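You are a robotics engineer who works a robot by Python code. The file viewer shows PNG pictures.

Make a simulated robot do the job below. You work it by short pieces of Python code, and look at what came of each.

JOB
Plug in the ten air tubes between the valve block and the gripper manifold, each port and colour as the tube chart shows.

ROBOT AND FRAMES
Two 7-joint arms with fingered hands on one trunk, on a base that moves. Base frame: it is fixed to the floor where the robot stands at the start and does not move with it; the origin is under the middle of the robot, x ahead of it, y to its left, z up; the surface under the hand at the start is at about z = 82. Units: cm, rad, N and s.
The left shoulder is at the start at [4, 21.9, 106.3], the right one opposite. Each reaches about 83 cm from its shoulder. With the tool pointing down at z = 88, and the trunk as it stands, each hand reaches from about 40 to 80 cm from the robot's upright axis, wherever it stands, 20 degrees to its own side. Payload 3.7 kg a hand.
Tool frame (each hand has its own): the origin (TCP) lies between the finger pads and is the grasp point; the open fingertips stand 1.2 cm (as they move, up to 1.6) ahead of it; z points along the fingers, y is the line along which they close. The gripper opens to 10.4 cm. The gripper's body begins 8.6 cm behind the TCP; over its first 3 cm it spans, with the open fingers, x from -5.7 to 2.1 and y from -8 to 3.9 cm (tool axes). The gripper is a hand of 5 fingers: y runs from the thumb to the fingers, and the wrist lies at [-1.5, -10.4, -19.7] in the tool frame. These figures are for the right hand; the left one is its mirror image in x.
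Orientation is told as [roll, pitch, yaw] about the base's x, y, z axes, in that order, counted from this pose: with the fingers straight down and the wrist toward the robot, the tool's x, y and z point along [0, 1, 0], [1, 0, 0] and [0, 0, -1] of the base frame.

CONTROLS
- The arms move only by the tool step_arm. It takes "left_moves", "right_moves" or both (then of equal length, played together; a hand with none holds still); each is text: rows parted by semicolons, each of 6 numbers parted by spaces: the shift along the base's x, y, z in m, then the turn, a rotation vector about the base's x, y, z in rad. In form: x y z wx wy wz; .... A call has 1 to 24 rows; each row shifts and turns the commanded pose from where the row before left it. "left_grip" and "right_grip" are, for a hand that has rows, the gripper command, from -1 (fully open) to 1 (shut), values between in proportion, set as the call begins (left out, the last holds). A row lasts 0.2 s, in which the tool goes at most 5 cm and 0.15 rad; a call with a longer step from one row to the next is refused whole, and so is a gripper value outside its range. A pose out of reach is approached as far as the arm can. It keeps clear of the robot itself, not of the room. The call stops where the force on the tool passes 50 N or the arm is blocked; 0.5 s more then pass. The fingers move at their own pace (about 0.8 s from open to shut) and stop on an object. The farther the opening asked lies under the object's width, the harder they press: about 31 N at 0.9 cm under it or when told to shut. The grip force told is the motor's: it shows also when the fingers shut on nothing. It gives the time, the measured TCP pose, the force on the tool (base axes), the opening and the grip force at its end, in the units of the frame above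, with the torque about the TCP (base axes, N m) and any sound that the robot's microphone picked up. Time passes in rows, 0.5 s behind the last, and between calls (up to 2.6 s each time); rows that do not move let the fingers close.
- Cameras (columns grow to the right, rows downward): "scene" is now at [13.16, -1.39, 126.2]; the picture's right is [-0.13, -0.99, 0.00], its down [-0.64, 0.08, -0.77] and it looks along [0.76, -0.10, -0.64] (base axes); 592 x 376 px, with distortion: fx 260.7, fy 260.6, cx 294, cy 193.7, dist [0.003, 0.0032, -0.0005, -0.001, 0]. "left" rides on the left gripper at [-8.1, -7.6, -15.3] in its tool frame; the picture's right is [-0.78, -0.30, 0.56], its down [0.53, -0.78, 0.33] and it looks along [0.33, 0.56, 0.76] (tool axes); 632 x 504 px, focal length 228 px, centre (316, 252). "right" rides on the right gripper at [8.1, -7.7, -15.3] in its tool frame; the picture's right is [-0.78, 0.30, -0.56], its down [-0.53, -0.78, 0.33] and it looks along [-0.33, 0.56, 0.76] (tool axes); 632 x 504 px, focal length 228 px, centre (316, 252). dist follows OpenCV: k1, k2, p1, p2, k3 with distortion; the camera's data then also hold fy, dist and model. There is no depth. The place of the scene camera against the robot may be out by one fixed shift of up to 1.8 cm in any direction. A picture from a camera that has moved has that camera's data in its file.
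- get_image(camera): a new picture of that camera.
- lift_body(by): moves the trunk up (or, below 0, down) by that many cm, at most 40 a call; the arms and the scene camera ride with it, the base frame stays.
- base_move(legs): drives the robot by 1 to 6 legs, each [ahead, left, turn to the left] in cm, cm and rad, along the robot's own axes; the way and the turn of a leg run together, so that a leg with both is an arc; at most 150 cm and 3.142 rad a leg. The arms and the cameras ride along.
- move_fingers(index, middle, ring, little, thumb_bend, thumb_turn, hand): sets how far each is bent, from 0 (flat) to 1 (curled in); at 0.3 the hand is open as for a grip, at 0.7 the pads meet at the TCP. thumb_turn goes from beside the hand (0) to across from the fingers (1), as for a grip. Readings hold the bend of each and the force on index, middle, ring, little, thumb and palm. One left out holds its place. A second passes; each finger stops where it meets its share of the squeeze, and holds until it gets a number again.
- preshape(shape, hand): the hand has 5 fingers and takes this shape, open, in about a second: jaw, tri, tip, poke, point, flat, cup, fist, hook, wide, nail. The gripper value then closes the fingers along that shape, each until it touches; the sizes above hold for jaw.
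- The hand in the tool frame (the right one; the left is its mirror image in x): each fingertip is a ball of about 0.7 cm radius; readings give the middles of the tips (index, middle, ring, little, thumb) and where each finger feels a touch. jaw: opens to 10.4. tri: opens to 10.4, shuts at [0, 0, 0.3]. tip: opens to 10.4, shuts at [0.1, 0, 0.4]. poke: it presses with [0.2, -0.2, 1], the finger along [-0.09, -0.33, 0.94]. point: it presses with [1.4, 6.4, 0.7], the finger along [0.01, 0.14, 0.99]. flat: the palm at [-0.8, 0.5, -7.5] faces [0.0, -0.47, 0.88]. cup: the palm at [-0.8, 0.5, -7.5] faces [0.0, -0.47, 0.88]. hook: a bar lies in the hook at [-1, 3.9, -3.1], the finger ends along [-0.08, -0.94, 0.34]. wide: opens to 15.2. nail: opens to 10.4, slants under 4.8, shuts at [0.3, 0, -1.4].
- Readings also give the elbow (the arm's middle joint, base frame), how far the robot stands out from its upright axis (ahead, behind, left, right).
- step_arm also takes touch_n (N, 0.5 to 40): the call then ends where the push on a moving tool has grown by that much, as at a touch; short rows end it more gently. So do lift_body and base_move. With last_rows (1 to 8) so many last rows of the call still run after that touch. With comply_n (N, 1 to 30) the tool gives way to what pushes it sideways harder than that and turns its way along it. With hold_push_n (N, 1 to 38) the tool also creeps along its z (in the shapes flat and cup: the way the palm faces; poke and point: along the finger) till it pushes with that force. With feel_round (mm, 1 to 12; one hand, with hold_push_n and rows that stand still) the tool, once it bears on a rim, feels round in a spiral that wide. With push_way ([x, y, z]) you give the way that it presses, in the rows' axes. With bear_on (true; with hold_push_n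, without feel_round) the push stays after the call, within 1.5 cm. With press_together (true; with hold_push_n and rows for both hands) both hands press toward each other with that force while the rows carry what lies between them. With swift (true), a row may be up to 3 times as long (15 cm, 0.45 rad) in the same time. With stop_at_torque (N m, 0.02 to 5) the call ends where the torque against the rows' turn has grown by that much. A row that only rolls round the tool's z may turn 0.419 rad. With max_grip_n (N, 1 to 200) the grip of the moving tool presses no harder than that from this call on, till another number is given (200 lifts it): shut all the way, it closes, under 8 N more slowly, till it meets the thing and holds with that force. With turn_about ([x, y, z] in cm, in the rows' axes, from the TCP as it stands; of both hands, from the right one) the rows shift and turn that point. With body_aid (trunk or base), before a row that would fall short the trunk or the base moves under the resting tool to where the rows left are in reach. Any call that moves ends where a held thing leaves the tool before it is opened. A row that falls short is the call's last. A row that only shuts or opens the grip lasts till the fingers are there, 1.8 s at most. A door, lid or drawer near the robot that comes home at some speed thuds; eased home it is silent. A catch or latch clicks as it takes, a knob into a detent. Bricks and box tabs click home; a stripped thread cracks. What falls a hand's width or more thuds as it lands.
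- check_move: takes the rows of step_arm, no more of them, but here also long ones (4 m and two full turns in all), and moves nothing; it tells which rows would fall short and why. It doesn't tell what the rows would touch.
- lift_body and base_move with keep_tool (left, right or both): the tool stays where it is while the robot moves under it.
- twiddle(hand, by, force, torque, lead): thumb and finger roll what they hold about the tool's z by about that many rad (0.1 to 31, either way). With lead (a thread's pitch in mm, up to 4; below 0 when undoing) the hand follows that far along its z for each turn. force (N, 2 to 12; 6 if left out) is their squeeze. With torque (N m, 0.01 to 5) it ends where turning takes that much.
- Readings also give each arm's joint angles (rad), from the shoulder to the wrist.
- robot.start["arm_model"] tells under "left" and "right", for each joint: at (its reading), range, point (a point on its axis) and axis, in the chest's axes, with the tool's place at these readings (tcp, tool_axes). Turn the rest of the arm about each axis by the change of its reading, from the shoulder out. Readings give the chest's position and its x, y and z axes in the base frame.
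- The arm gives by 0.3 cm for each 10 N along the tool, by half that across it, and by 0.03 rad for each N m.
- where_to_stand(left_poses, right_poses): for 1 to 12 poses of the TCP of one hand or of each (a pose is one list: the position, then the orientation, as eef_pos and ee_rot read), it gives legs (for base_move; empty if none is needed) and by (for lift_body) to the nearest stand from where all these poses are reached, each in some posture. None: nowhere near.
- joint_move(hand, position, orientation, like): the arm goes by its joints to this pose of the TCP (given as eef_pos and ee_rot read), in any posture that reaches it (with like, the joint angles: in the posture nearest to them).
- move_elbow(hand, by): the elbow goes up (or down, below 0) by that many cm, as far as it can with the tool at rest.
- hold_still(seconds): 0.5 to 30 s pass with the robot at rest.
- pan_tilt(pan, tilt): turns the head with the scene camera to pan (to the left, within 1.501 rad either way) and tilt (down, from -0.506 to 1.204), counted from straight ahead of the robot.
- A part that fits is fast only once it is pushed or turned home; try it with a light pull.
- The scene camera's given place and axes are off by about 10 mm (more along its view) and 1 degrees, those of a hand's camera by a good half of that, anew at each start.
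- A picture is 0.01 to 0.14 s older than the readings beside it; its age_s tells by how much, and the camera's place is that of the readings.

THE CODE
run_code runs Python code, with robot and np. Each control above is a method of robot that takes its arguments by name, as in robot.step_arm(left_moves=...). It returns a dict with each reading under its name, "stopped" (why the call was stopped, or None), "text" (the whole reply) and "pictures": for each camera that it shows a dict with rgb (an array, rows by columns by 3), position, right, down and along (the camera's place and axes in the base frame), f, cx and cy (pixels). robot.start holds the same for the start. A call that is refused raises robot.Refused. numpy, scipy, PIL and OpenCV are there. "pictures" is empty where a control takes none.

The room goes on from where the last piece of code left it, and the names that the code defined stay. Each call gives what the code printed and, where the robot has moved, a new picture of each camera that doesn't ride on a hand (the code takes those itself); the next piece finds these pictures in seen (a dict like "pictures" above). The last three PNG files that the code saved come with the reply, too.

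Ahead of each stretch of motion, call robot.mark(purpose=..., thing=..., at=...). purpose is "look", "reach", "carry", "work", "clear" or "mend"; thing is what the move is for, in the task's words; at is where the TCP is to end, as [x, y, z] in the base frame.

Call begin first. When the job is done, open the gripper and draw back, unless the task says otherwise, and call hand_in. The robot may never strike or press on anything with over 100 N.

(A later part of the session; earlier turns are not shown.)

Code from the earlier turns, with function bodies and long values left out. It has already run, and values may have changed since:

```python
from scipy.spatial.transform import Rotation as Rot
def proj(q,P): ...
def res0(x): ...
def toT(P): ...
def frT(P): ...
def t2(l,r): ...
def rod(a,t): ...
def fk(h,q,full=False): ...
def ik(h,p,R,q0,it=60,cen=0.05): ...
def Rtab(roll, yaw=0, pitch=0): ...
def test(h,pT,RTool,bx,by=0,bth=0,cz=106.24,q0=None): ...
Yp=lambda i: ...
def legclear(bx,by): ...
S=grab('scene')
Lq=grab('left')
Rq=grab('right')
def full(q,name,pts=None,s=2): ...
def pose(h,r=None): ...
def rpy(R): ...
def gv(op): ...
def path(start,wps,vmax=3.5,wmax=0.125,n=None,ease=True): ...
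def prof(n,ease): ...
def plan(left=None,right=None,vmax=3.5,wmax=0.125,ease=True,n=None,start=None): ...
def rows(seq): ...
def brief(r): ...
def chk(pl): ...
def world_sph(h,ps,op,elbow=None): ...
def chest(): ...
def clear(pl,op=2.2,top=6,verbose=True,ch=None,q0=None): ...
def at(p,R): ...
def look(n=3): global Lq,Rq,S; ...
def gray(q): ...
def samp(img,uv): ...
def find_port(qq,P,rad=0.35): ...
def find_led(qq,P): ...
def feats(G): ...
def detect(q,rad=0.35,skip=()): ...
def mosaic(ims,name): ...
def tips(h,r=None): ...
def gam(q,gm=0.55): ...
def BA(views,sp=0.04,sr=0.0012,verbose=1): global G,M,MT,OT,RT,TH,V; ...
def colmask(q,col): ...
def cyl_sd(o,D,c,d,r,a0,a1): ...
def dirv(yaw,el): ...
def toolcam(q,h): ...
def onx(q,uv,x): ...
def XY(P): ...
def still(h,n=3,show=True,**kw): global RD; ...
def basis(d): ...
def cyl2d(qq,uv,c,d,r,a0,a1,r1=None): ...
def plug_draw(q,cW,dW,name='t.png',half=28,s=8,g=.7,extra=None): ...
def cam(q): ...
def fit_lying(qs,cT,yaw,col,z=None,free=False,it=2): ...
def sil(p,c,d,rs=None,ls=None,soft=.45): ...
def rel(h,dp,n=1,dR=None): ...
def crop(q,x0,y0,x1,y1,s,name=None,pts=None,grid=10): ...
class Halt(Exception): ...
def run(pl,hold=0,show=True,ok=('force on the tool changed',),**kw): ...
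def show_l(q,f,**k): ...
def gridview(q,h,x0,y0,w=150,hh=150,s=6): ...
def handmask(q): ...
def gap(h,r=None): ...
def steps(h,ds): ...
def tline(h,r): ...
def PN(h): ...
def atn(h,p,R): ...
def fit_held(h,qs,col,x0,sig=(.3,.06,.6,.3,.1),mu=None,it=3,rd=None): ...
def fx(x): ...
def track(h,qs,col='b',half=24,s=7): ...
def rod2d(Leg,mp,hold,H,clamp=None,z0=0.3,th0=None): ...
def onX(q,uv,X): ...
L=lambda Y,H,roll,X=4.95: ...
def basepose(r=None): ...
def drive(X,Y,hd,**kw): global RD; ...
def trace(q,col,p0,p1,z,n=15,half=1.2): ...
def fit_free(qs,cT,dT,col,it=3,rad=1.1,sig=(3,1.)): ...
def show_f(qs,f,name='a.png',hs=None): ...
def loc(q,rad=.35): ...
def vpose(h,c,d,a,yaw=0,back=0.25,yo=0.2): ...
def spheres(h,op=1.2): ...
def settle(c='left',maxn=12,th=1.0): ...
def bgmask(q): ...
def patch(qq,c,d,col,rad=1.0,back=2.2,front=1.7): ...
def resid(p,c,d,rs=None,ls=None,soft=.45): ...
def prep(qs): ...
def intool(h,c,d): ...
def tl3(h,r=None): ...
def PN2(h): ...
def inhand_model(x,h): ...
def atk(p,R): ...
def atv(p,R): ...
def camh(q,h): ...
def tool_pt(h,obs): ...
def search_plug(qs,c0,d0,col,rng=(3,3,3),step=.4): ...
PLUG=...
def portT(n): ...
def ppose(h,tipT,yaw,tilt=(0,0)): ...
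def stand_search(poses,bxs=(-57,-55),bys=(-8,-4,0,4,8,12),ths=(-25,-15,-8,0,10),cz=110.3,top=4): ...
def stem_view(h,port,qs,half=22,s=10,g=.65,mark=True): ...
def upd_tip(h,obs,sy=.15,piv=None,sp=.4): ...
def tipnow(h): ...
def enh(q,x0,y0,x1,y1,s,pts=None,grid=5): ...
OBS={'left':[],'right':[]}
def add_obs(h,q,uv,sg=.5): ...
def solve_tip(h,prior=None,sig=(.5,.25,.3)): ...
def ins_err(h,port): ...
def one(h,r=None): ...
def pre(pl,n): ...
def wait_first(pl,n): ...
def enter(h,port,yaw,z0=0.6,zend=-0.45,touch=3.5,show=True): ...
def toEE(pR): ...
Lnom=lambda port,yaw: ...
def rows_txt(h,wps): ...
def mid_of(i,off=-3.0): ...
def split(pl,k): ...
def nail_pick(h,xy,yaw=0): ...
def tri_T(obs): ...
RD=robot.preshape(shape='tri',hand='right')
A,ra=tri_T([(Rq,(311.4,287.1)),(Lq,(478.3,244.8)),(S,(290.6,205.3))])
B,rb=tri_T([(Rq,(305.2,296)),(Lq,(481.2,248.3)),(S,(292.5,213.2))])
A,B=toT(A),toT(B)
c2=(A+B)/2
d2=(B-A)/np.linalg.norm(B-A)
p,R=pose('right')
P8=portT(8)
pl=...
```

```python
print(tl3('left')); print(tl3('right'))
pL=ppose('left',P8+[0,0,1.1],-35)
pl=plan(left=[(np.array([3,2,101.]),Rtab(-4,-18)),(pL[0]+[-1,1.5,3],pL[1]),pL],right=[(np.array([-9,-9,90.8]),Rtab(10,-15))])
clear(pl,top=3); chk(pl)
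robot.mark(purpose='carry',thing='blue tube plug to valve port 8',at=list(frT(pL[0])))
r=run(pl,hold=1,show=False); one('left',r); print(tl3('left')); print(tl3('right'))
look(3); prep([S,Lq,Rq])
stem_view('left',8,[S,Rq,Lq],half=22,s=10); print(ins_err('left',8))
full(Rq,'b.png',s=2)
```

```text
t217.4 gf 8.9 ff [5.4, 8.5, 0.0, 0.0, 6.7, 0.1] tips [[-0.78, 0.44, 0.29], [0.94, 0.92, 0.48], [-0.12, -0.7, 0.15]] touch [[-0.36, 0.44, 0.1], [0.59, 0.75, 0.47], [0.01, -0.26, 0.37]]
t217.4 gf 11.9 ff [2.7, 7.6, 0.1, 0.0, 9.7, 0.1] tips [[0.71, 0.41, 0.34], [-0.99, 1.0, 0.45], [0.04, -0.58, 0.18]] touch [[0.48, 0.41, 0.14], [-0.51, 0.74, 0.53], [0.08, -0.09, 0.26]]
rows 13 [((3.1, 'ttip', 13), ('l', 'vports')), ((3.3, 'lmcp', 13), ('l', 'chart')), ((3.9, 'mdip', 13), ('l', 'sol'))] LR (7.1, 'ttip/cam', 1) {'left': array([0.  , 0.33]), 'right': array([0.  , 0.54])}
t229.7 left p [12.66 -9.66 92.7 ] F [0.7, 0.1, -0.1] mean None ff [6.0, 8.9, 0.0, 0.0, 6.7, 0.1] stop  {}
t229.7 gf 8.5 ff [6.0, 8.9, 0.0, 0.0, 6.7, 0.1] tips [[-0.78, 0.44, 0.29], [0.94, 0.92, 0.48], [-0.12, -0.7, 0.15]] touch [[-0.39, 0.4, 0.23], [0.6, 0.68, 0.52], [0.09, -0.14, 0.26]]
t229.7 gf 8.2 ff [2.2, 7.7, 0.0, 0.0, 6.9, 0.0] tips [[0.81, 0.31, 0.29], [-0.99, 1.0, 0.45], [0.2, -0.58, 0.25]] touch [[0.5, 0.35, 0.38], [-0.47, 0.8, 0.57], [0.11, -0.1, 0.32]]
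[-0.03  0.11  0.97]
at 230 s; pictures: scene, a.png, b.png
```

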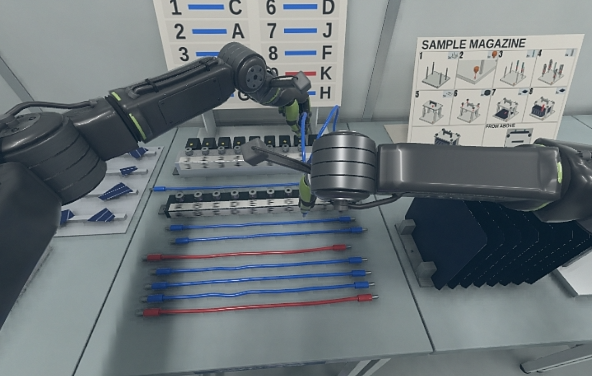

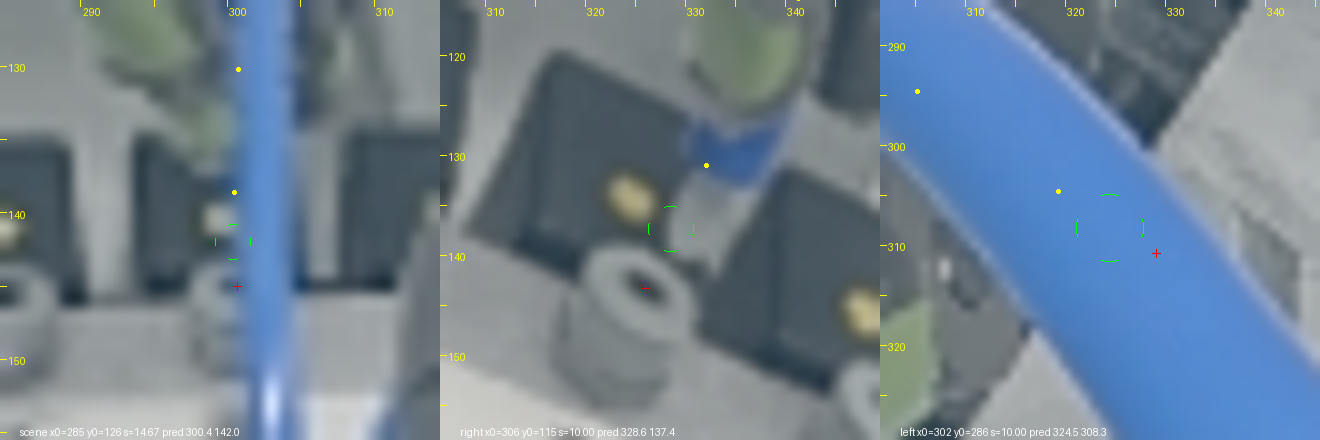

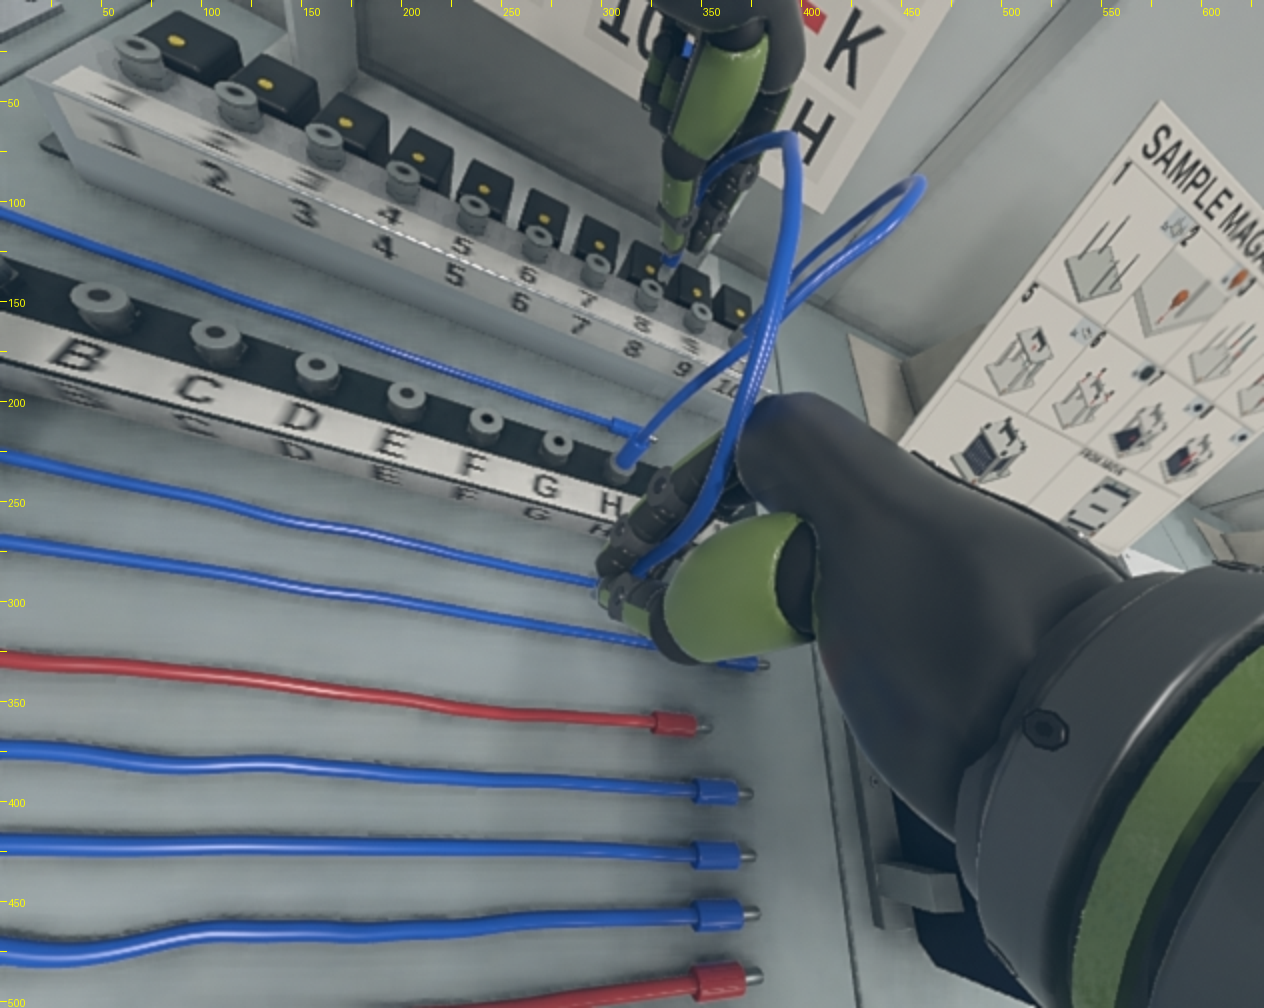

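```python
RqA=Rq
p,R=pose('right')
pl=plan(right=[(p+[0,-4,0],R)])
clear(pl,top=2)
robot.mark(purpose='look',thing='blue tube plug over valve port 8',at=list(frT(p+[0,-4,0])))
r=run(pl,hold=1,show=False); print(tl3('left')); print(tl3('right'))
look(3); prep([S,Lq,Rq])
stem_view('left',8,[S,Rq,Lq],half=22,s=10); print(ins_err('left',8))
```

```text
rows 2 [((6.4, 'mdip', 2), ('r', 'man')), ((7.1, 'itip', 0), ('r', 'mports'))] LR (8.2, 'cam/palm', 0) {'left': array([0.  , 0.77]), 'right': array([0.  , 0.48])}
t230.6 gf 8.1 ff [6.1, 9.0, 0.0, 0.1, 6.6, 0.0] tips [[-0.78, 0.44, 0.29], [0.94, 0.92, 0.48], [-0.12, -0.7, 0.15]] touch [[-0.36, 0.48, 0.34], [0.65, 0.7, 0.49], [0.01, -0.14, 0.34]]
t230.6 gf 8.7 ff [2.1, 7.5, 0.1, 0.0, 6.9, 0.1] tips [[0.81, 0.31, 0.29], [-0.99, 1.0, 0.45], [0.2, -0.58, 0.25]] touch [[0.55, 0.36, 0.45], [-0.44, 0.76, 0.54], [0.08, -0.11, 0.28]]
[-0.01  0.1   0.96]
at 231 s; pictures: scene, a.png
```

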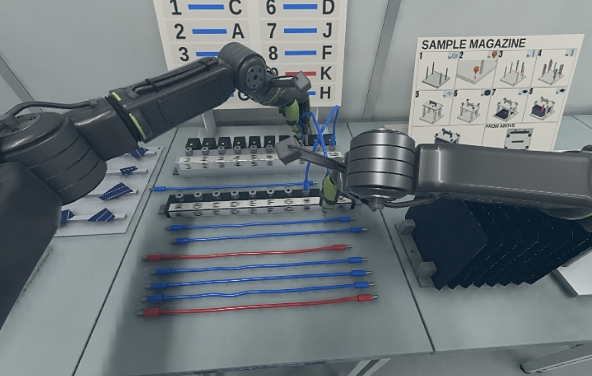

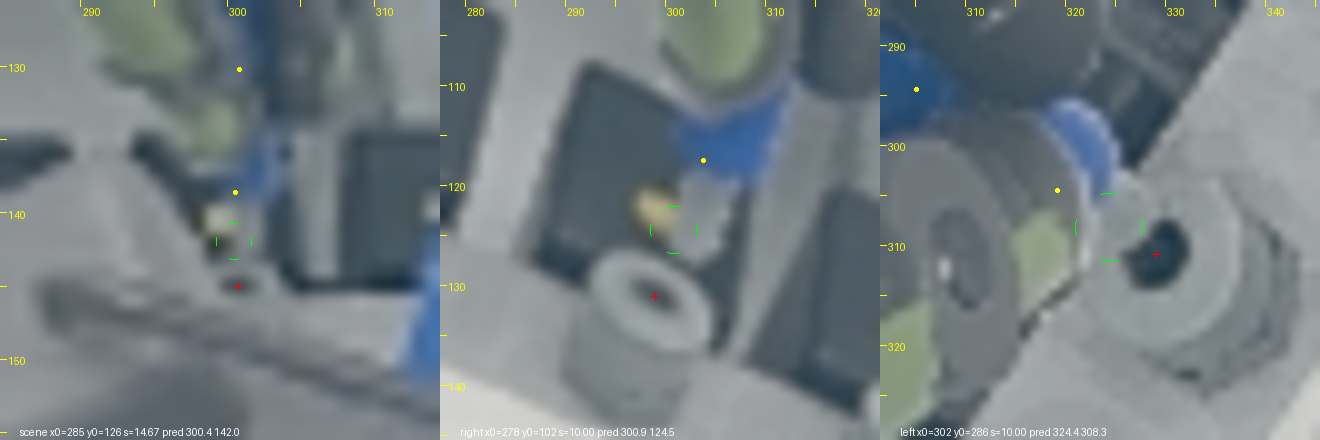

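```python
def tipzoom(h,qs,half=(9,12,13),W=440,name='a.png'):
    p,R=pose(h); X=frT(p+R@PLUG[h]['tip']); ims=[]
    for q in qs:
        hf={'scene':half[0],h:half[2]}.get(q['cam'],half[1])
        uv=(proj(camh(q,h),PLUG[h]['tip'])[0] if False else proj(cam(q),X)[0])
        x0,y0=int(round(uv[0]))-hf,int(round(uv[1]))-hf
        s=W//(2*hf)
        ims.append(enh(q,x0,y0,x0+2*hf,y0+2*hf,s))
        print(q['cam'],'x0,y0',x0,y0,'s',s,'offX',sum(i.size[0] for i in ims[:-1]),'pred',np.round(uv,1))
    mosaic(ims,name)
tipzoom('left',[S,Rq,Lq])
```

```text
scene x0,y0 291 133 s 24 offX 0 pred [300.4 142. ]
right x0,y0 289 113 s 18 offX 432 pred [300.9 124.5]
left x0,y0 311 296 s 16 offX 864 pred [324.1 308.7]
at 231 s; pictures: a.png
```

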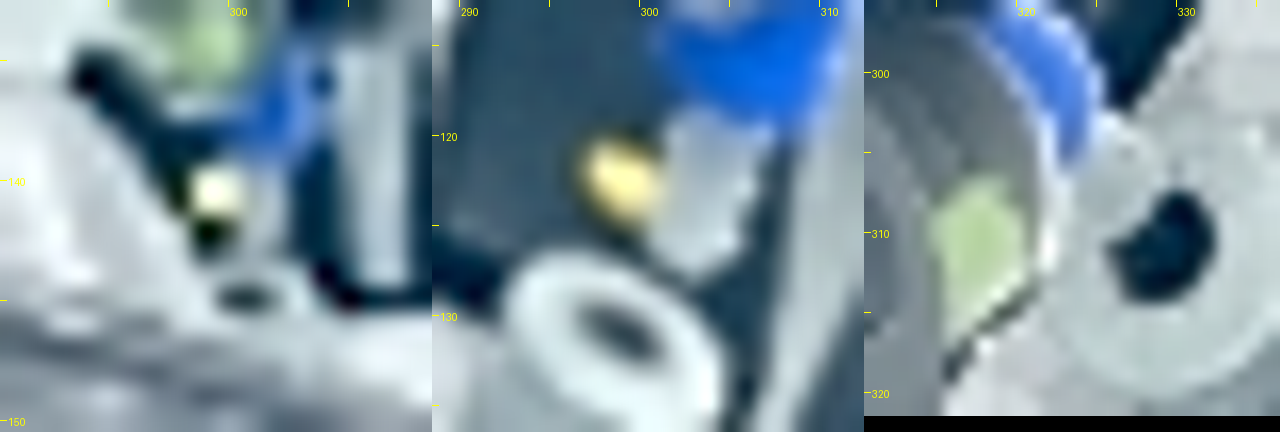

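```python
OBS['left']=[]
add_obs('left',Rq,(302.9,125.5),0.4); add_obs('left',S,(301.4,141.8),0.5); add_obs('left',Lq,(325.7,307.1),0.6)
solve_tip('left',sig=(0.6,0.6,0.15)); print(ins_err('left',8))
```

```text
left tip [ 0.3  -0.    3.33] sd [0.07 0.07 0.09] d [ 0.08 -0.12  0.99] res [-0.9 -0.5 -0.2  0.3  0.8 -0.9 -0.4  0.1 -0.1] | world [ 12.9  -10.1   89.38]
[-0.12 -0.11  1.02]
at 231 s; pictures: none, as the robot has not moved
```

```python
robot.mark(purpose='work',thing='blue tube plug into valve port 8',at=list(frT(ppose('left',P8+[0,0,-1.0],-35)[0])))
r=enter('left',8,-35)
look(3); prep([S,Lq,Rq])
stem_view('left',8,[S,Rq,Lq],half=22,s=10)
```

```text
aligned [ 0.09 -0.08  0.85]
t233.2 left p [12.63 -9.77 91.55] F [0.6, 1.0, -0.4] mean None ff [9.0, 12.7, 0.0, 0.0, 9.3, 0.1] stop stopped in row 6 (left hand): the force on the tool changed  {}
err [-0.03  0.04 -0.13]
t233.2 gf 11.5 ff [9.0, 12.7, 0.0, 0.0, 9.3, 0.1] tips [[-0.86, 0.52, 0.37], [0.94, 0.98, 0.5], [-0.03, -0.63, 0.24]] touch [[-0.39, 0.52, 0.26], [0.62, 0.78, 0.65], [0.05, -0.09, 0.28]]
at 233 s; pictures: scene, a.png
```

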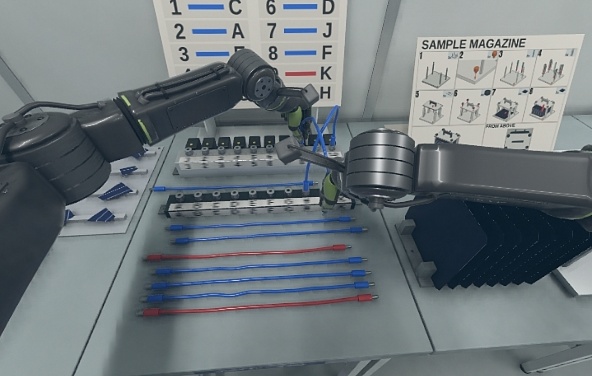

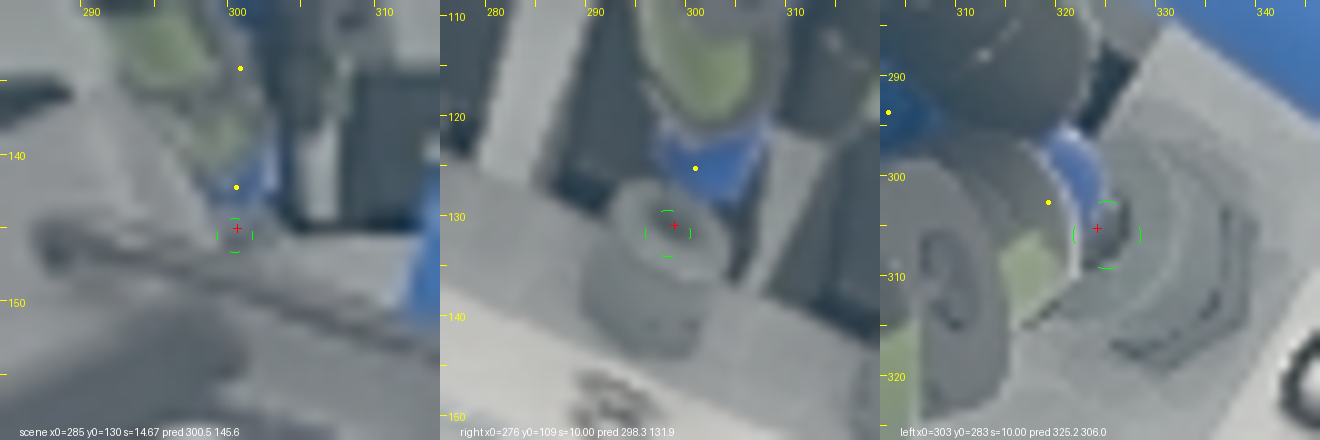

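```python
def press(h,port,F=15,n=7):
    r=still(h,n,show=False,hold_push_n=F,push_way=[0,0,-1])
    one(h,r); print('err',ins_err(h,port)); print(tl3(h))
    return r
def pull(h,port,k=None):
    F=RD[h+'_contact_force'][2]
    k=k or (14. if (h=='left') else 17.)
    dz=min((F+5.)/k,1.6)
    robot.mark(purpose='work',thing='light pull on the plug in port %s'%port,at=list(frT(pose(h)[0]+[0,0,0.3])))
    r=run(steps(h,[[0,0,dz/4]]*4+[[0,0,0]]*2),show=False)
    one(h,r); print('dz %.2f'%dz,'err',ins_err(h,port)); print(tl3(h))
    return r
r=press('left',8)
if r.get('heard')=='snap': r=pull('left',8,k=17)
look(3); prep([S,Lq,Rq])
stem_view('left',8,[S,Rq,Lq],half=22,s=10,mark=False)
```

```text
t235.1 left p [12.58 -9.82 90.38] F [-0.5, 2.7, 9.0] mean [0.73, 1.81, 8.94] ff [5.9, 11.8, 0.0, 0.1, 11.9, 0.0] stop  {'heard': 'snap'}
err [-0.05 -0.04 -1.3 ]
t235.1 gf 11.3 ff [5.9, 11.8, 0.0, 0.1, 11.9, 0.0] tips [[-0.9, 0.46, 0.27], [0.94, 0.98, 0.5], [-0.03, -0.63, 0.24]] touch [[-0.47, 0.43, 0.11], [0.54, 0.56, 0.73], [-0.13, -0.15, 0.3]]
t236.4 left p [12.65 -9.93 90.57] F [2.1, 0.7, -0.7] mean [2.01, 1.2, -0.84] ff [5.9, 11.6, 0.0, 0.0, 9.4, 0.1] stop  {}
dz 0.82 err [-0.02 -0.14 -1.11]
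t236.4 gf 12.3 ff [5.9, 11.6, 0.0, 0.0, 9.4, 0.1] tips [[-0.9, 0.46, 0.27], [0.94, 0.98, 0.5], [-0.03, -0.63, 0.24]] touch [[-0.49, 0.42, 0.07], [0.6, 0.57, 0.71], [-0.14, -0.11, 0.24]]
at 236 s; pictures: scene, a.png
```

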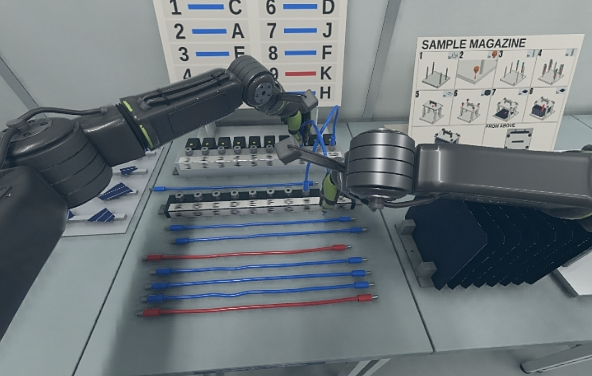

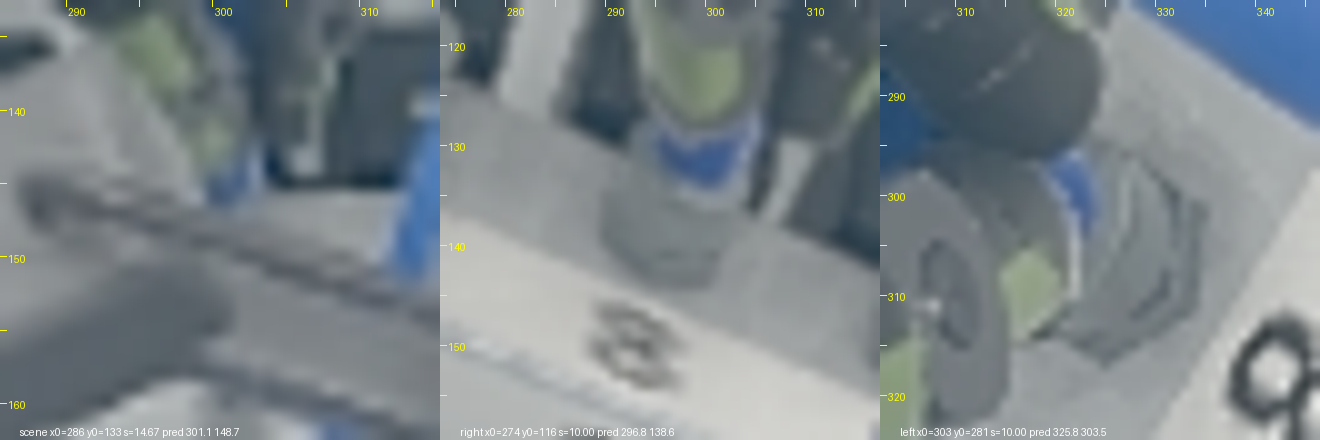

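```python
r=run(steps('left',[[0,0,0.2]]*2+[[0,0,0]]*2),show=False); one('left',r); e=ins_err('left',8); print(e)
def left_out(LWp,hold=1,go=True):
    p0,R0=pose('left')
    pl=plan(left=[(p0+[0,0.3,2.2],R0),(p0+[-1,6,6.0],Rtab(-3,rpy(R0)[2]+4)),(np.array([(p0[0]+LWp[0][0])/2,(p0[1]+6+LWp[0][1])/2+1,98.5]),Rtab(-5,-22)),LWp])
    clear(pl,op=4,top=3); chk(pl)
    if not go: return pl
    robot.mark(purpose='clear',thing='plug seated in the valve block',at=list(frT(LWp[0])))
    r=run(wait_first(pl,2),hold=hold,left_grip=gv(3.6),show=False); one('left',r); print(tl3('right'))
    return r
LW=(np.array([-9.5,21.,93.5]),Rtab(-8,-8))
if r['left_mean force'][2]<-3 and e[2]<-0.8:
    left_out(LW)
    look(3); prep([S,Lq,Rq])
    tipzoom('right',[S,Lq,Rq]); full(Lq,'b.png',s=2)
```

```text
t237.3 left p [12.55 -9.87 90.61] F [1.1, 2.4, -6.6] mean [1.49, 2.06, -7.15] ff [5.4, 11.0, 0.0, 0.1, 8.2, 0.0] stop  {}
[-0.12 -0.07 -1.07]
rows 14 [((1.4, 'itip', 0), ('l', 'vports')), ((1.8, 'mdip', 0), ('l', 'sol')), ((2.2, 'ttip', 0), ('l', 'valve'))] LR (7.0, 'cam/imcp', 0) {'left': array([0.  , 0.23]), 'right': array([0.  , 0.48])}
t242.3 left p [-9.52 21.18 93.84] F [1.0, -0.5, 0.9] mean None ff [0.0, 0.0, 0.0, 0.0, 0.1, 0.1] stop  {}
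t242.3 gf 8.5 ff [2.1, 7.4, 0.0, 0.0, 7.0, 0.0] tips [[0.81, 0.31, 0.29], [-0.99, 1.0, 0.45], [0.2, -0.58, 0.25]] touch [[0.47, 0.43, 0.42], [-0.52, 0.8, 0.5], [0.11, -0.09, 0.29]]
scene x0,y0 316 205 s 24 offX 0 pred [324.6 214.2]
Traceback (most recent call last):
  File "code144", line 14, in <module>
    tipzoom('right',[S,Lq,Rq]); full(Lq,'b.png',s=2)
    ~~~~~~~^^^^^^^^^^^^^^^^^^^
  File "code140", line 8, in tipzoom
    ims.append(enh(q,x0,y0,x0+2*hf,y0+2*hf,s))
               ~~~^^^^^^^^^^^^^^^^^^^^^^^^^^^
  File "code79", line 3, in enh
    a=q['rgb'][y0:y1,x0:x1].astype(np.float32);lo,hi=np.percentile(a,1),np.percentile(a,99.5)
                                                     ~~~~~~~~~~~~~^^^^^
IndexError: index -1 is out of bounds for axis 0 with size 0
at 242 s; pictures: scene
```

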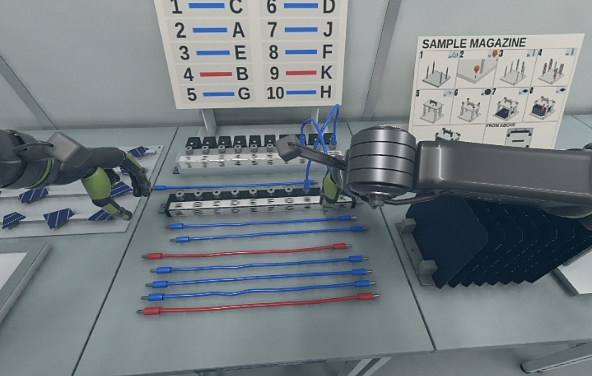

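```python
def tipzoom(h,qs,half=(9,12,13),W=440,name='a.png'):
    p,R=pose(h); X=frT(p+R@PLUG[h]['tip']); ims=[]
    for q in qs:
        hf={'scene':half[0],h:half[2]}.get(q['cam'],half[1])
        uv=proj(cam(q),X)[0]
        x0,y0=int(round(uv[0]))-hf,int(round(uv[1]))-hf
        H_,W_=q['rgb'].shape[:2]
        if x0<0 or y0<0 or x0+2*hf>W_ or y0+2*hf>H_: print(q['cam'],'out of view',uv); continue
        s=W//(2*hf)
        ims.append(enh(q,x0,y0,x0+2*hf,y0+2*hf,s))
        off=sum(i.size[0] for i in ims[:-1])
        ZM[q['cam']]=(q,x0,y0,s,off)
        print(q['cam'],'x0,y0',x0,y0,'s',s,'offX',off,'pred',np.round(uv,1),'-> picture',np.round([(uv[0]-x0+.5)*s+off,(uv[1]-y0+.5)*s]))
    mosaic(ims,name)
ZM={}
def zobs(h,sig=(0.6,0.6,0.15),piv=None,**kw):
    OBS[h]=[]
    if piv is None:
        piv=sleeve_c(h)
    PLUG[h]['piv']=piv
    for k,v in kw.items():
        q,x0,y0,s,off=ZM[k]
        add_obs(h,q,(x0+(v[0]-off)/s-0.5,y0+v[1]/s-0.5),v[2] if len(v)>2 else 0.5)
    solve_tip(h,sig=sig)
def sleeve_c(h):
    t=[x for x in RD[h+'_touch'] if x is not None]
    if len(t)<3: return PLUG[h]['piv']
    t=np.array(t,float)
    from scipy.optimize import least_squares
    o=least_squares(lambda c:np.linalg.norm(t[:,:2]-c,axis=1)-0.55,t[:,:2].mean(0))
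    return np.array([o.x[0],o.x[1],t[:,2].mean()])
print(sleeve_c('right'))
full(Lq,'b.png',s=2); full(Rq,'c.png',s=2)
```

```text
[-0.09  0.43  0.4 ]
at 242 s; pictures: b.png, c.png
```

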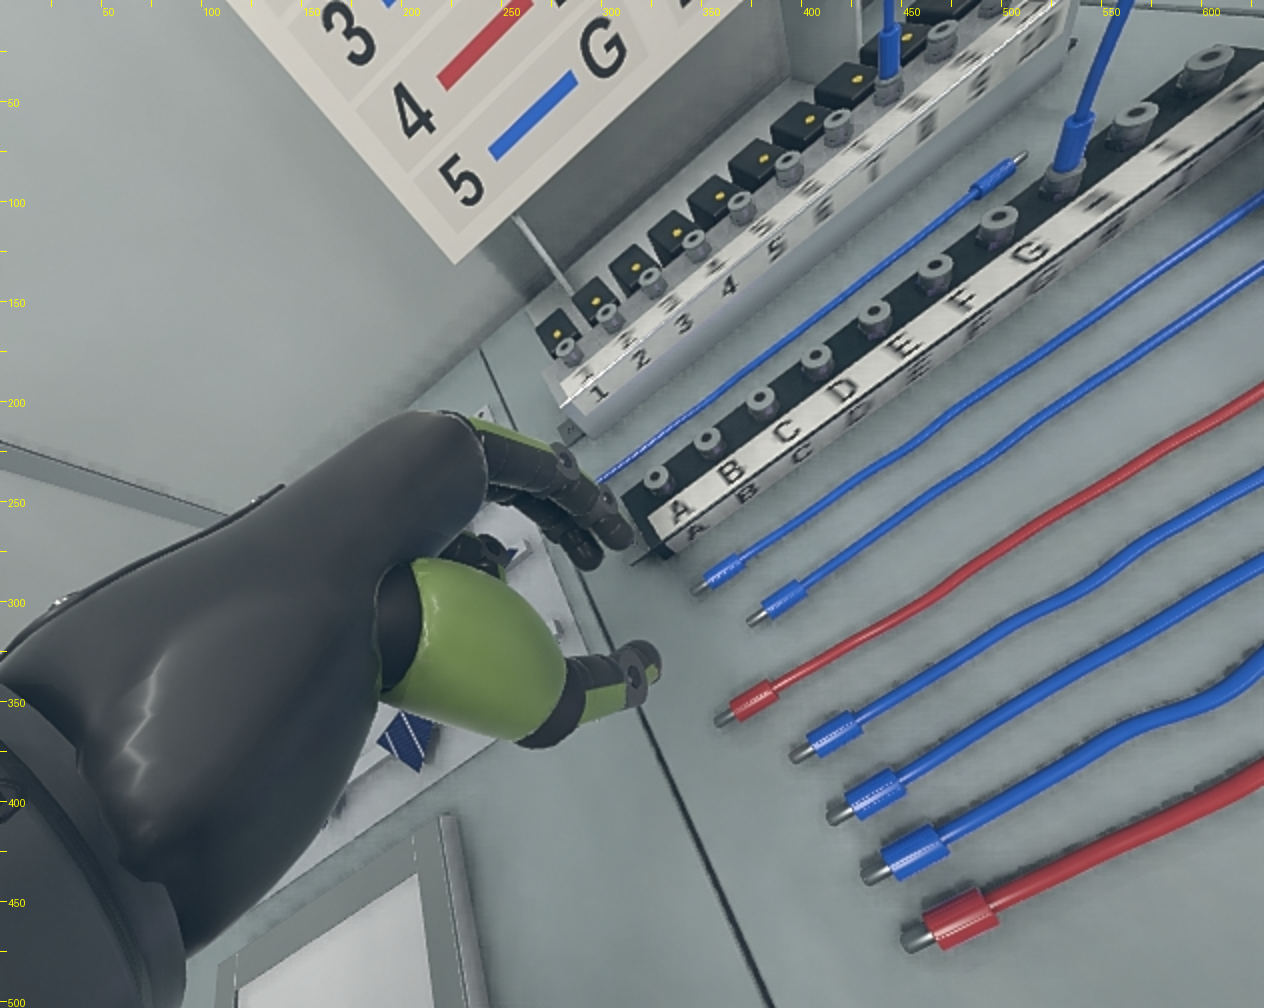

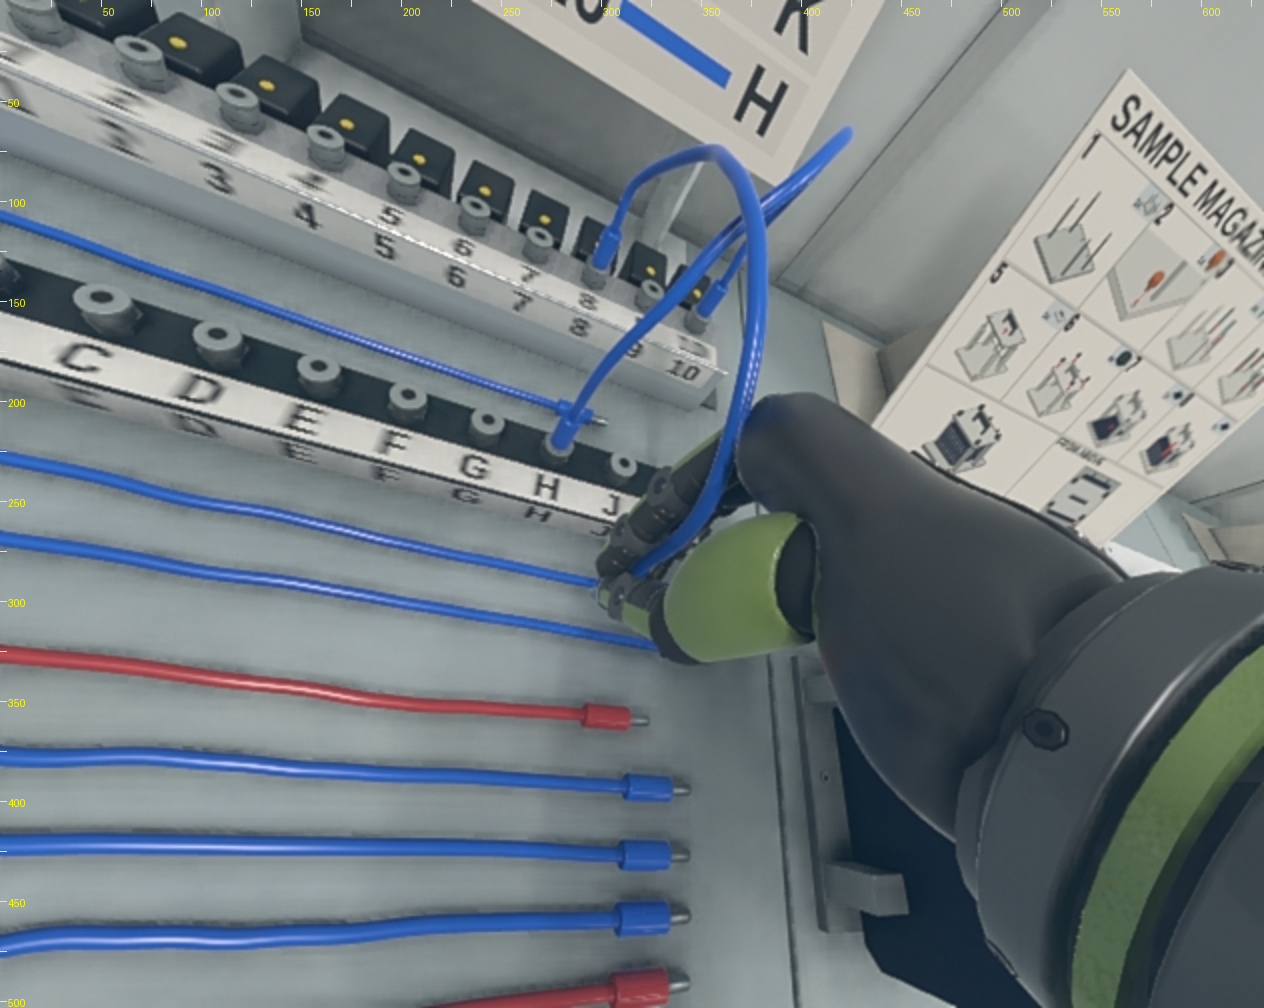

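```python
def to_port(h,port,yaw,via,hover=1.2,other=None,go=True,thing='tube plug'):
    P=portT(port)
    pA=ppose(h,P+[0,0,hover],yaw)
    kw={h:via+[pA]}
    if other: kw['left' if h=='right' else 'right']=other
    pl=plan(**kw)
    print('pose',pA[0],rpy(pA[1])); clear(pl,top=3); chk(pl)
    if not go: return pl
    robot.mark(purpose='carry',thing='%s to port %s'%(thing,port),at=list(frT(pA[0])))
    r=run(pl,hold=1,show=False); one(h,r); print(tl3('left')); print(tl3('right'))
    look(3); prep([S,Lq,Rq]); print('err',ins_err(h,port))
    tipzoom(h,[S,Rq,Lq] if h=='left' else [S,Lq,Rq])
    return r
PF=portT('F')
r=to_port('right','F',-45,[ppose('right',PF+[-5,-1.5,3],-32)],thing='blue tube plug')
```

```text
pose [-0.36 -1.63 90.13] [  8.08 -13.33 -45.95]
rows 7 [((2.8, 'ttip', 7), ('r', 'mports')), ((4.2, 'ttip', 7), ('r', 'man')), ((4.9, 'cam/wrist', 6), 'LR')] LR (4.9, 'cam/wrist', 6) {'left': array([0.  , 0.23]), 'right': array([0.  , 0.14])}
t244.3 right p [-0.61 -1.57 90.15] F [-1.0, 0.7, 1.1] mean None ff [2.0, 7.7, 0.0, 0.0, 8.0, 0.0] stop  {}
t244.3 gf 0.1 ff [0.1, 0.0, 0.1, 0.0, 0.0, 0.1] tips [[-0.91, 2.57, 0.39], [0.85, 2.49, 0.42], [0.0, -2.6, 0.27]] touch []
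t244.3 gf 8.8 ff [2.0, 7.7, 0.0, 0.0, 8.0, 0.0] tips [[0.92, 0.3, 0.34], [-0.86, 0.9, 0.38], [0.31, -0.63, 0.19]] touch [[0.57, 0.44, 0.25], [-0.53, 0.71, 0.56], [0.09, -0.1, 0.22]]
err [-0.24  0.04  1.22]
scene x0,y0 261 177 s 24 offX 0 pred [270.4 186.2] -> picture [238. 233.]
left x0,y0 457 112 s 18 offX 432 pred [469.1 124.2] -> picture [658. 228.]
right x0,y0 287 289 s 16 offX 864 pred [299.8 302.3] -> picture [1076.  221.]
at 244 s; pictures: scene, a.png
```

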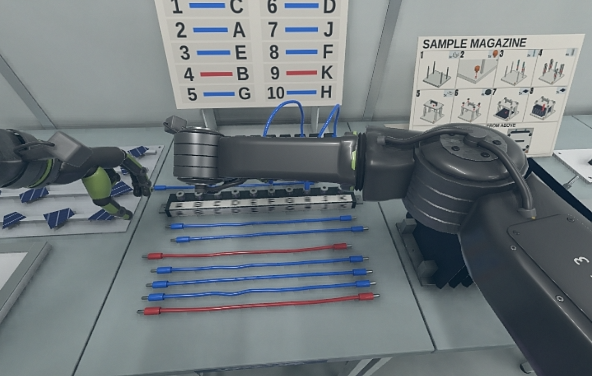

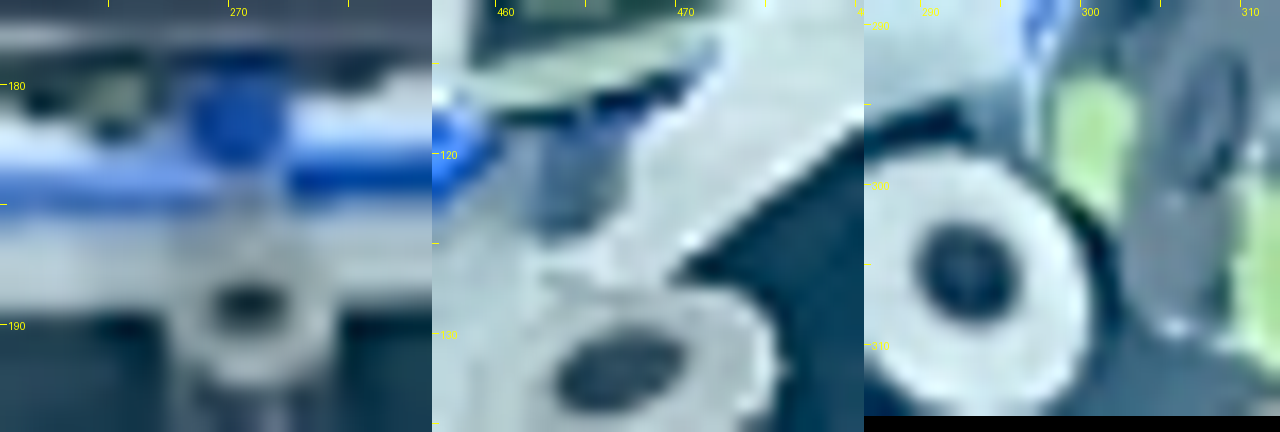

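```python
zobs('right',sig=(0.8,0.8,0.4),left=(575,195,0.4),right=(1018,112,0.6),scene=(250,205,0.7)); print(ins_err('right','F'))
```

```text
right tip [-0.04  0.4   3.64] sd [0.04 0.08 0.13] d [-0.01 -0.02  1.  ] res [-0.3 -0.1  0.3  0.6  0.5 -1.   0.5  0.8  1.2] | world [ 0.59 -2.13 86.74]
[ 0.59 -0.13  0.96]
at 244 s; pictures: none, as the robot has not moved
```

```python
def align(h,port,yaw,z0=0.65,view=True):
    P=portT(port)
    pA=ppose(h,P+[0,0,z0],yaw)
    p,R=pose(h); ang=np.linalg.norm(Rot.from_matrix(pA[1]@R.T).as_rotvec())
    r=run(plan(**{h:[pA]},n=max(2,int(np.ceil(ang/0.09)))),show=False)
    print('aligned',ins_err(h,port)); print(tl3(h))
    if view:
        look(3); prep([S,Lq,Rq]); tipzoom(h,[S,Rq,Lq] if h=='left' else [S,Lq,Rq])
def descend(h,port,zend=-0.4,touch=3.5,view=True):
    e=ins_err(h,port)
    n=int(np.ceil((e[2]-0.1-zend)/0.25))
    pl=steps(h,[[-e[0],-e[1],-0.1]]+[[0,0,-(e[2]-0.1-zend)/n]]*n)
    r=run(pl,touch_n=touch,show=False)
    one(h,r); print('err',ins_err(h,port)); print(tl3(h))
    if view:
        look(3); prep([S,Lq,Rq]); stem_view(h,port,[S,Rq,Lq] if h=='left' else [S,Lq,Rq],half=22,s=10)
    return r
robot.mark(purpose='work',thing='blue tube plug into manifold port F',at=list(frT(ppose('right',PF+[0,0,-1.0],-45)[0])))
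align('right','F',-45,z0=0.7)
```

```text
aligned [ 0.22 -0.1   0.63]
t245.9 gf 8.4 ff [4.2, 9.9, 0.1, 0.0, 7.1, 0.0] tips [[0.8, 0.3, 0.4], [-0.86, 0.9, 0.38], [0.31, -0.63, 0.19]] touch [[0.55, 0.5, 0.66], [-0.44, 0.71, 0.61], [0.08, -0.11, 0.29]]
scene x0,y0 262 178 s 24 offX 0 pred [271.2 186.6] -> picture [233. 220.]
left x0,y0 455 114 s 18 offX 432 pred [466.9 126. ] -> picture [655. 225.]
right x0,y0 281 282 s 16 offX 864 pred [294.3 294.7] -> picture [1085.  211.]
at 246 s; pictures: scene, a.png
```

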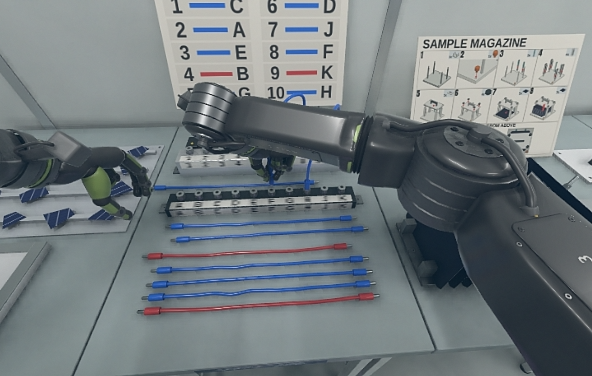

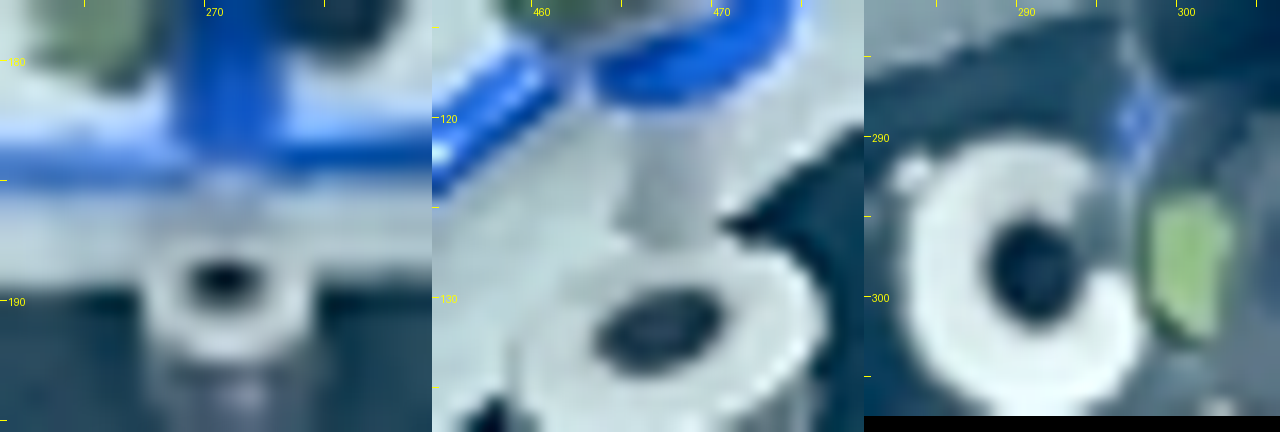

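```python
zobs('right',sig=(0.5,0.5,0.3),left=(668,208,0.4),right=(1122,219,0.5),scene=(228,212,0.7)); print(ins_err('right','F'))
r=descend('right','F')
```

```text
right tip [-0.15  0.35  3.41] sd [0.03 0.07 0.08] d [-0.06 -0.03  1.  ] res [ 1.5 -1.5 -3.2  0.4  0.5 -0.1 -0.2 -0.1 -0.8] | world [ 0.1  -2.14 86.63]
[ 0.1  -0.14  0.85]
t247.6 right p [-0.17 -1.76 88.98] F [-0.2, -1.0, 2.8] mean None ff [2.4, 9.5, 0.0, 0.1, 8.8, 0.0] stop  {}
err [ 0.03 -0.12 -0.21]
t247.6 gf 12.1 ff [2.4, 9.5, 0.0, 0.1, 8.8, 0.0] tips [[0.96, 0.33, 0.43], [-0.86, 0.9, 0.38], [0.31, -0.63, 0.19]] touch [[0.59, 0.43, 0.26], [-0.41, 0.67, 0.59], [-0.01, -0.08, 0.34]]
at 248 s; pictures: scene, a.png
```

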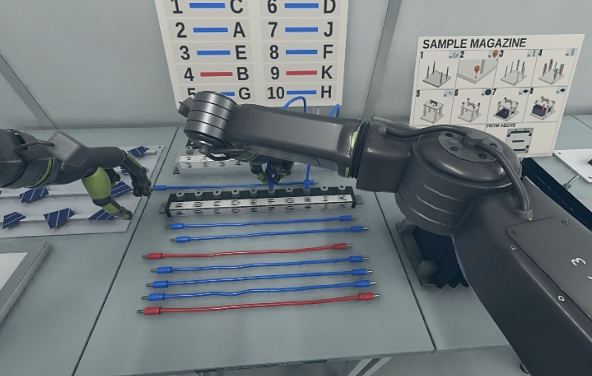

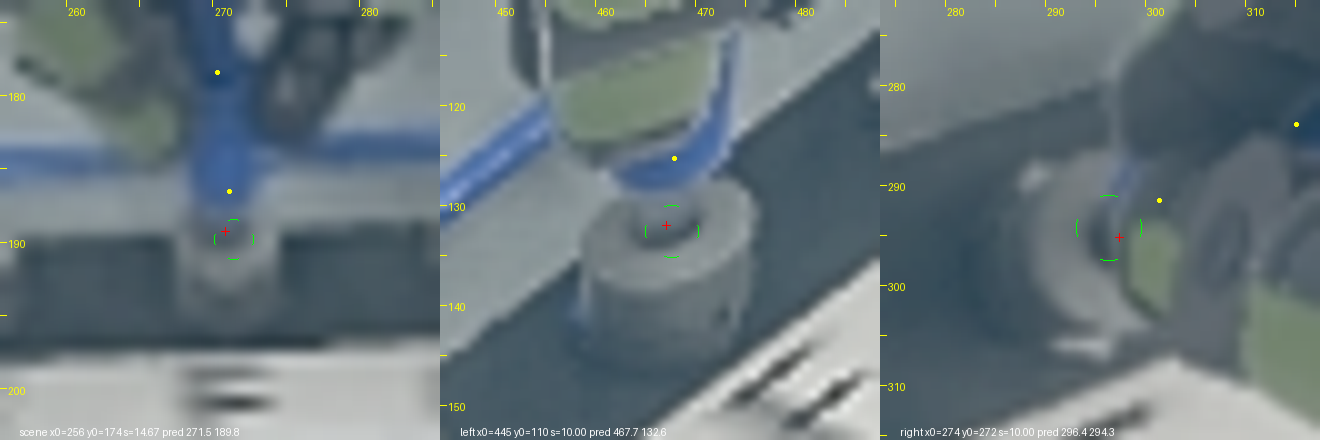

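```python
r=press('right','F',F=14)
if r.get('heard')=='snap': r=pull('right','F',k=15)
look(3); prep([S,Lq,Rq])
stem_view('right','F',[S,Lq,Rq],half=22,s=10,mark=False)
```

```text
t249.3 right p [-0.28 -1.78 88.44] F [-1.4, -2.9, 13.3] mean [-1.02, -1.74, 9.33] ff [6.8, 16.4, 0.0, 0.0, 12.5, 0.0] stop  {}
err [-0.05 -0.15 -0.74]
t249.3 gf 11.6 ff [6.8, 16.4, 0.0, 0.0, 12.5, 0.0] tips [[0.77, 0.22, 0.4], [-0.86, 0.9, 0.38], [0.24, -0.5, 0.17]] touch [[0.54, 0.48, 0.68], [-0.48, 0.74, 0.78], [0.17, -0.15, 0.14]]
at 249 s; pictures: scene, a.png
```

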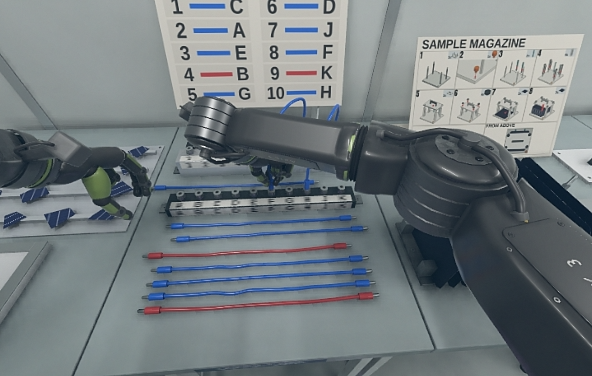

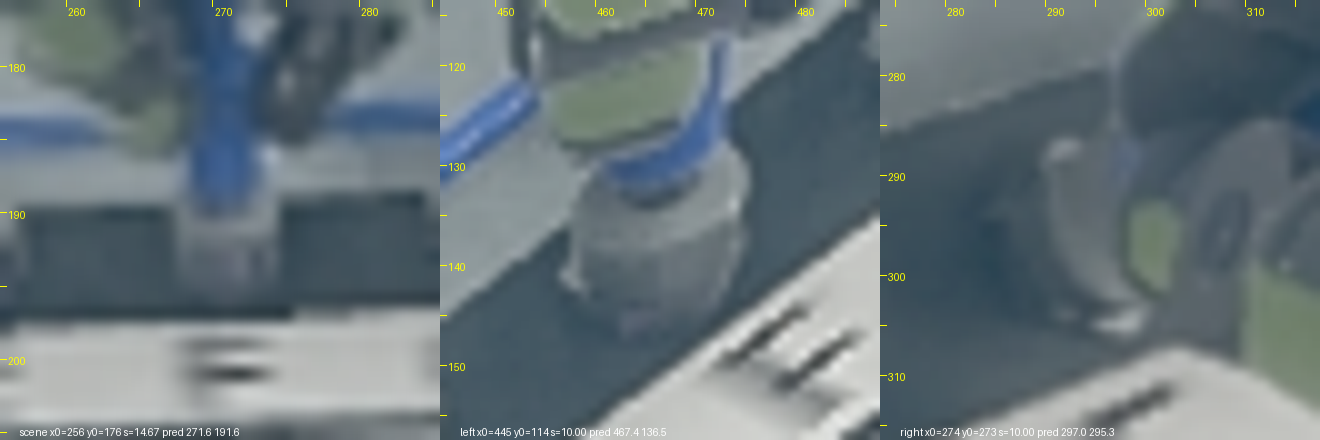

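```python
r=press('right','F',F=20,n=5)
if r.get('heard')=='snap': r=pull('right','F',k=15)
look(3); prep([S,Lq,Rq])
stem_view('right','F',[S,Lq,Rq],half=22,s=10,mark=False)
```

```text
t250.6 right p [-0.24 -1.71 87.93] F [-2.8, -2.0, 17.8] mean [-1.84, -2.1, 14.31] ff [8.0, 18.5, 0.0, 0.0, 14.0, 0.0] stop  {'heard': 'snap'}
err [ 0.   -0.09 -1.25]
t250.6 gf 12.1 ff [8.0, 18.5, 0.0, 0.0, 14.0, 0.0] tips [[0.77, 0.22, 0.4], [-0.86, 0.9, 0.38], [0.4, -0.52, 0.15]] touch [[0.54, 0.49, 0.79], [-0.41, 0.75, 0.88], [0.25, -0.08, 0.16]]
t251.9 right p [-0.28 -1.72 88.12] F [-2.0, -0.4, -7.2] mean [-2.61, -0.7, -5.93] ff [6.9, 14.1, 0.1, 0.0, 10.0, 0.0] stop  {}
dz 1.52 err [-0.1  -0.09 -1.07]
t251.9 gf 12.2 ff [6.9, 14.1, 0.1, 0.0, 10.0, 0.0] tips [[0.82, 0.42, 0.36], [-0.86, 0.9, 0.38], [0.4, -0.52, 0.15]] touch [[0.48, 0.57, 0.88], [-0.44, 0.71, 0.64], [0.26, -0.01, 0.23]]
at 252 s; pictures: scene, a.png
```

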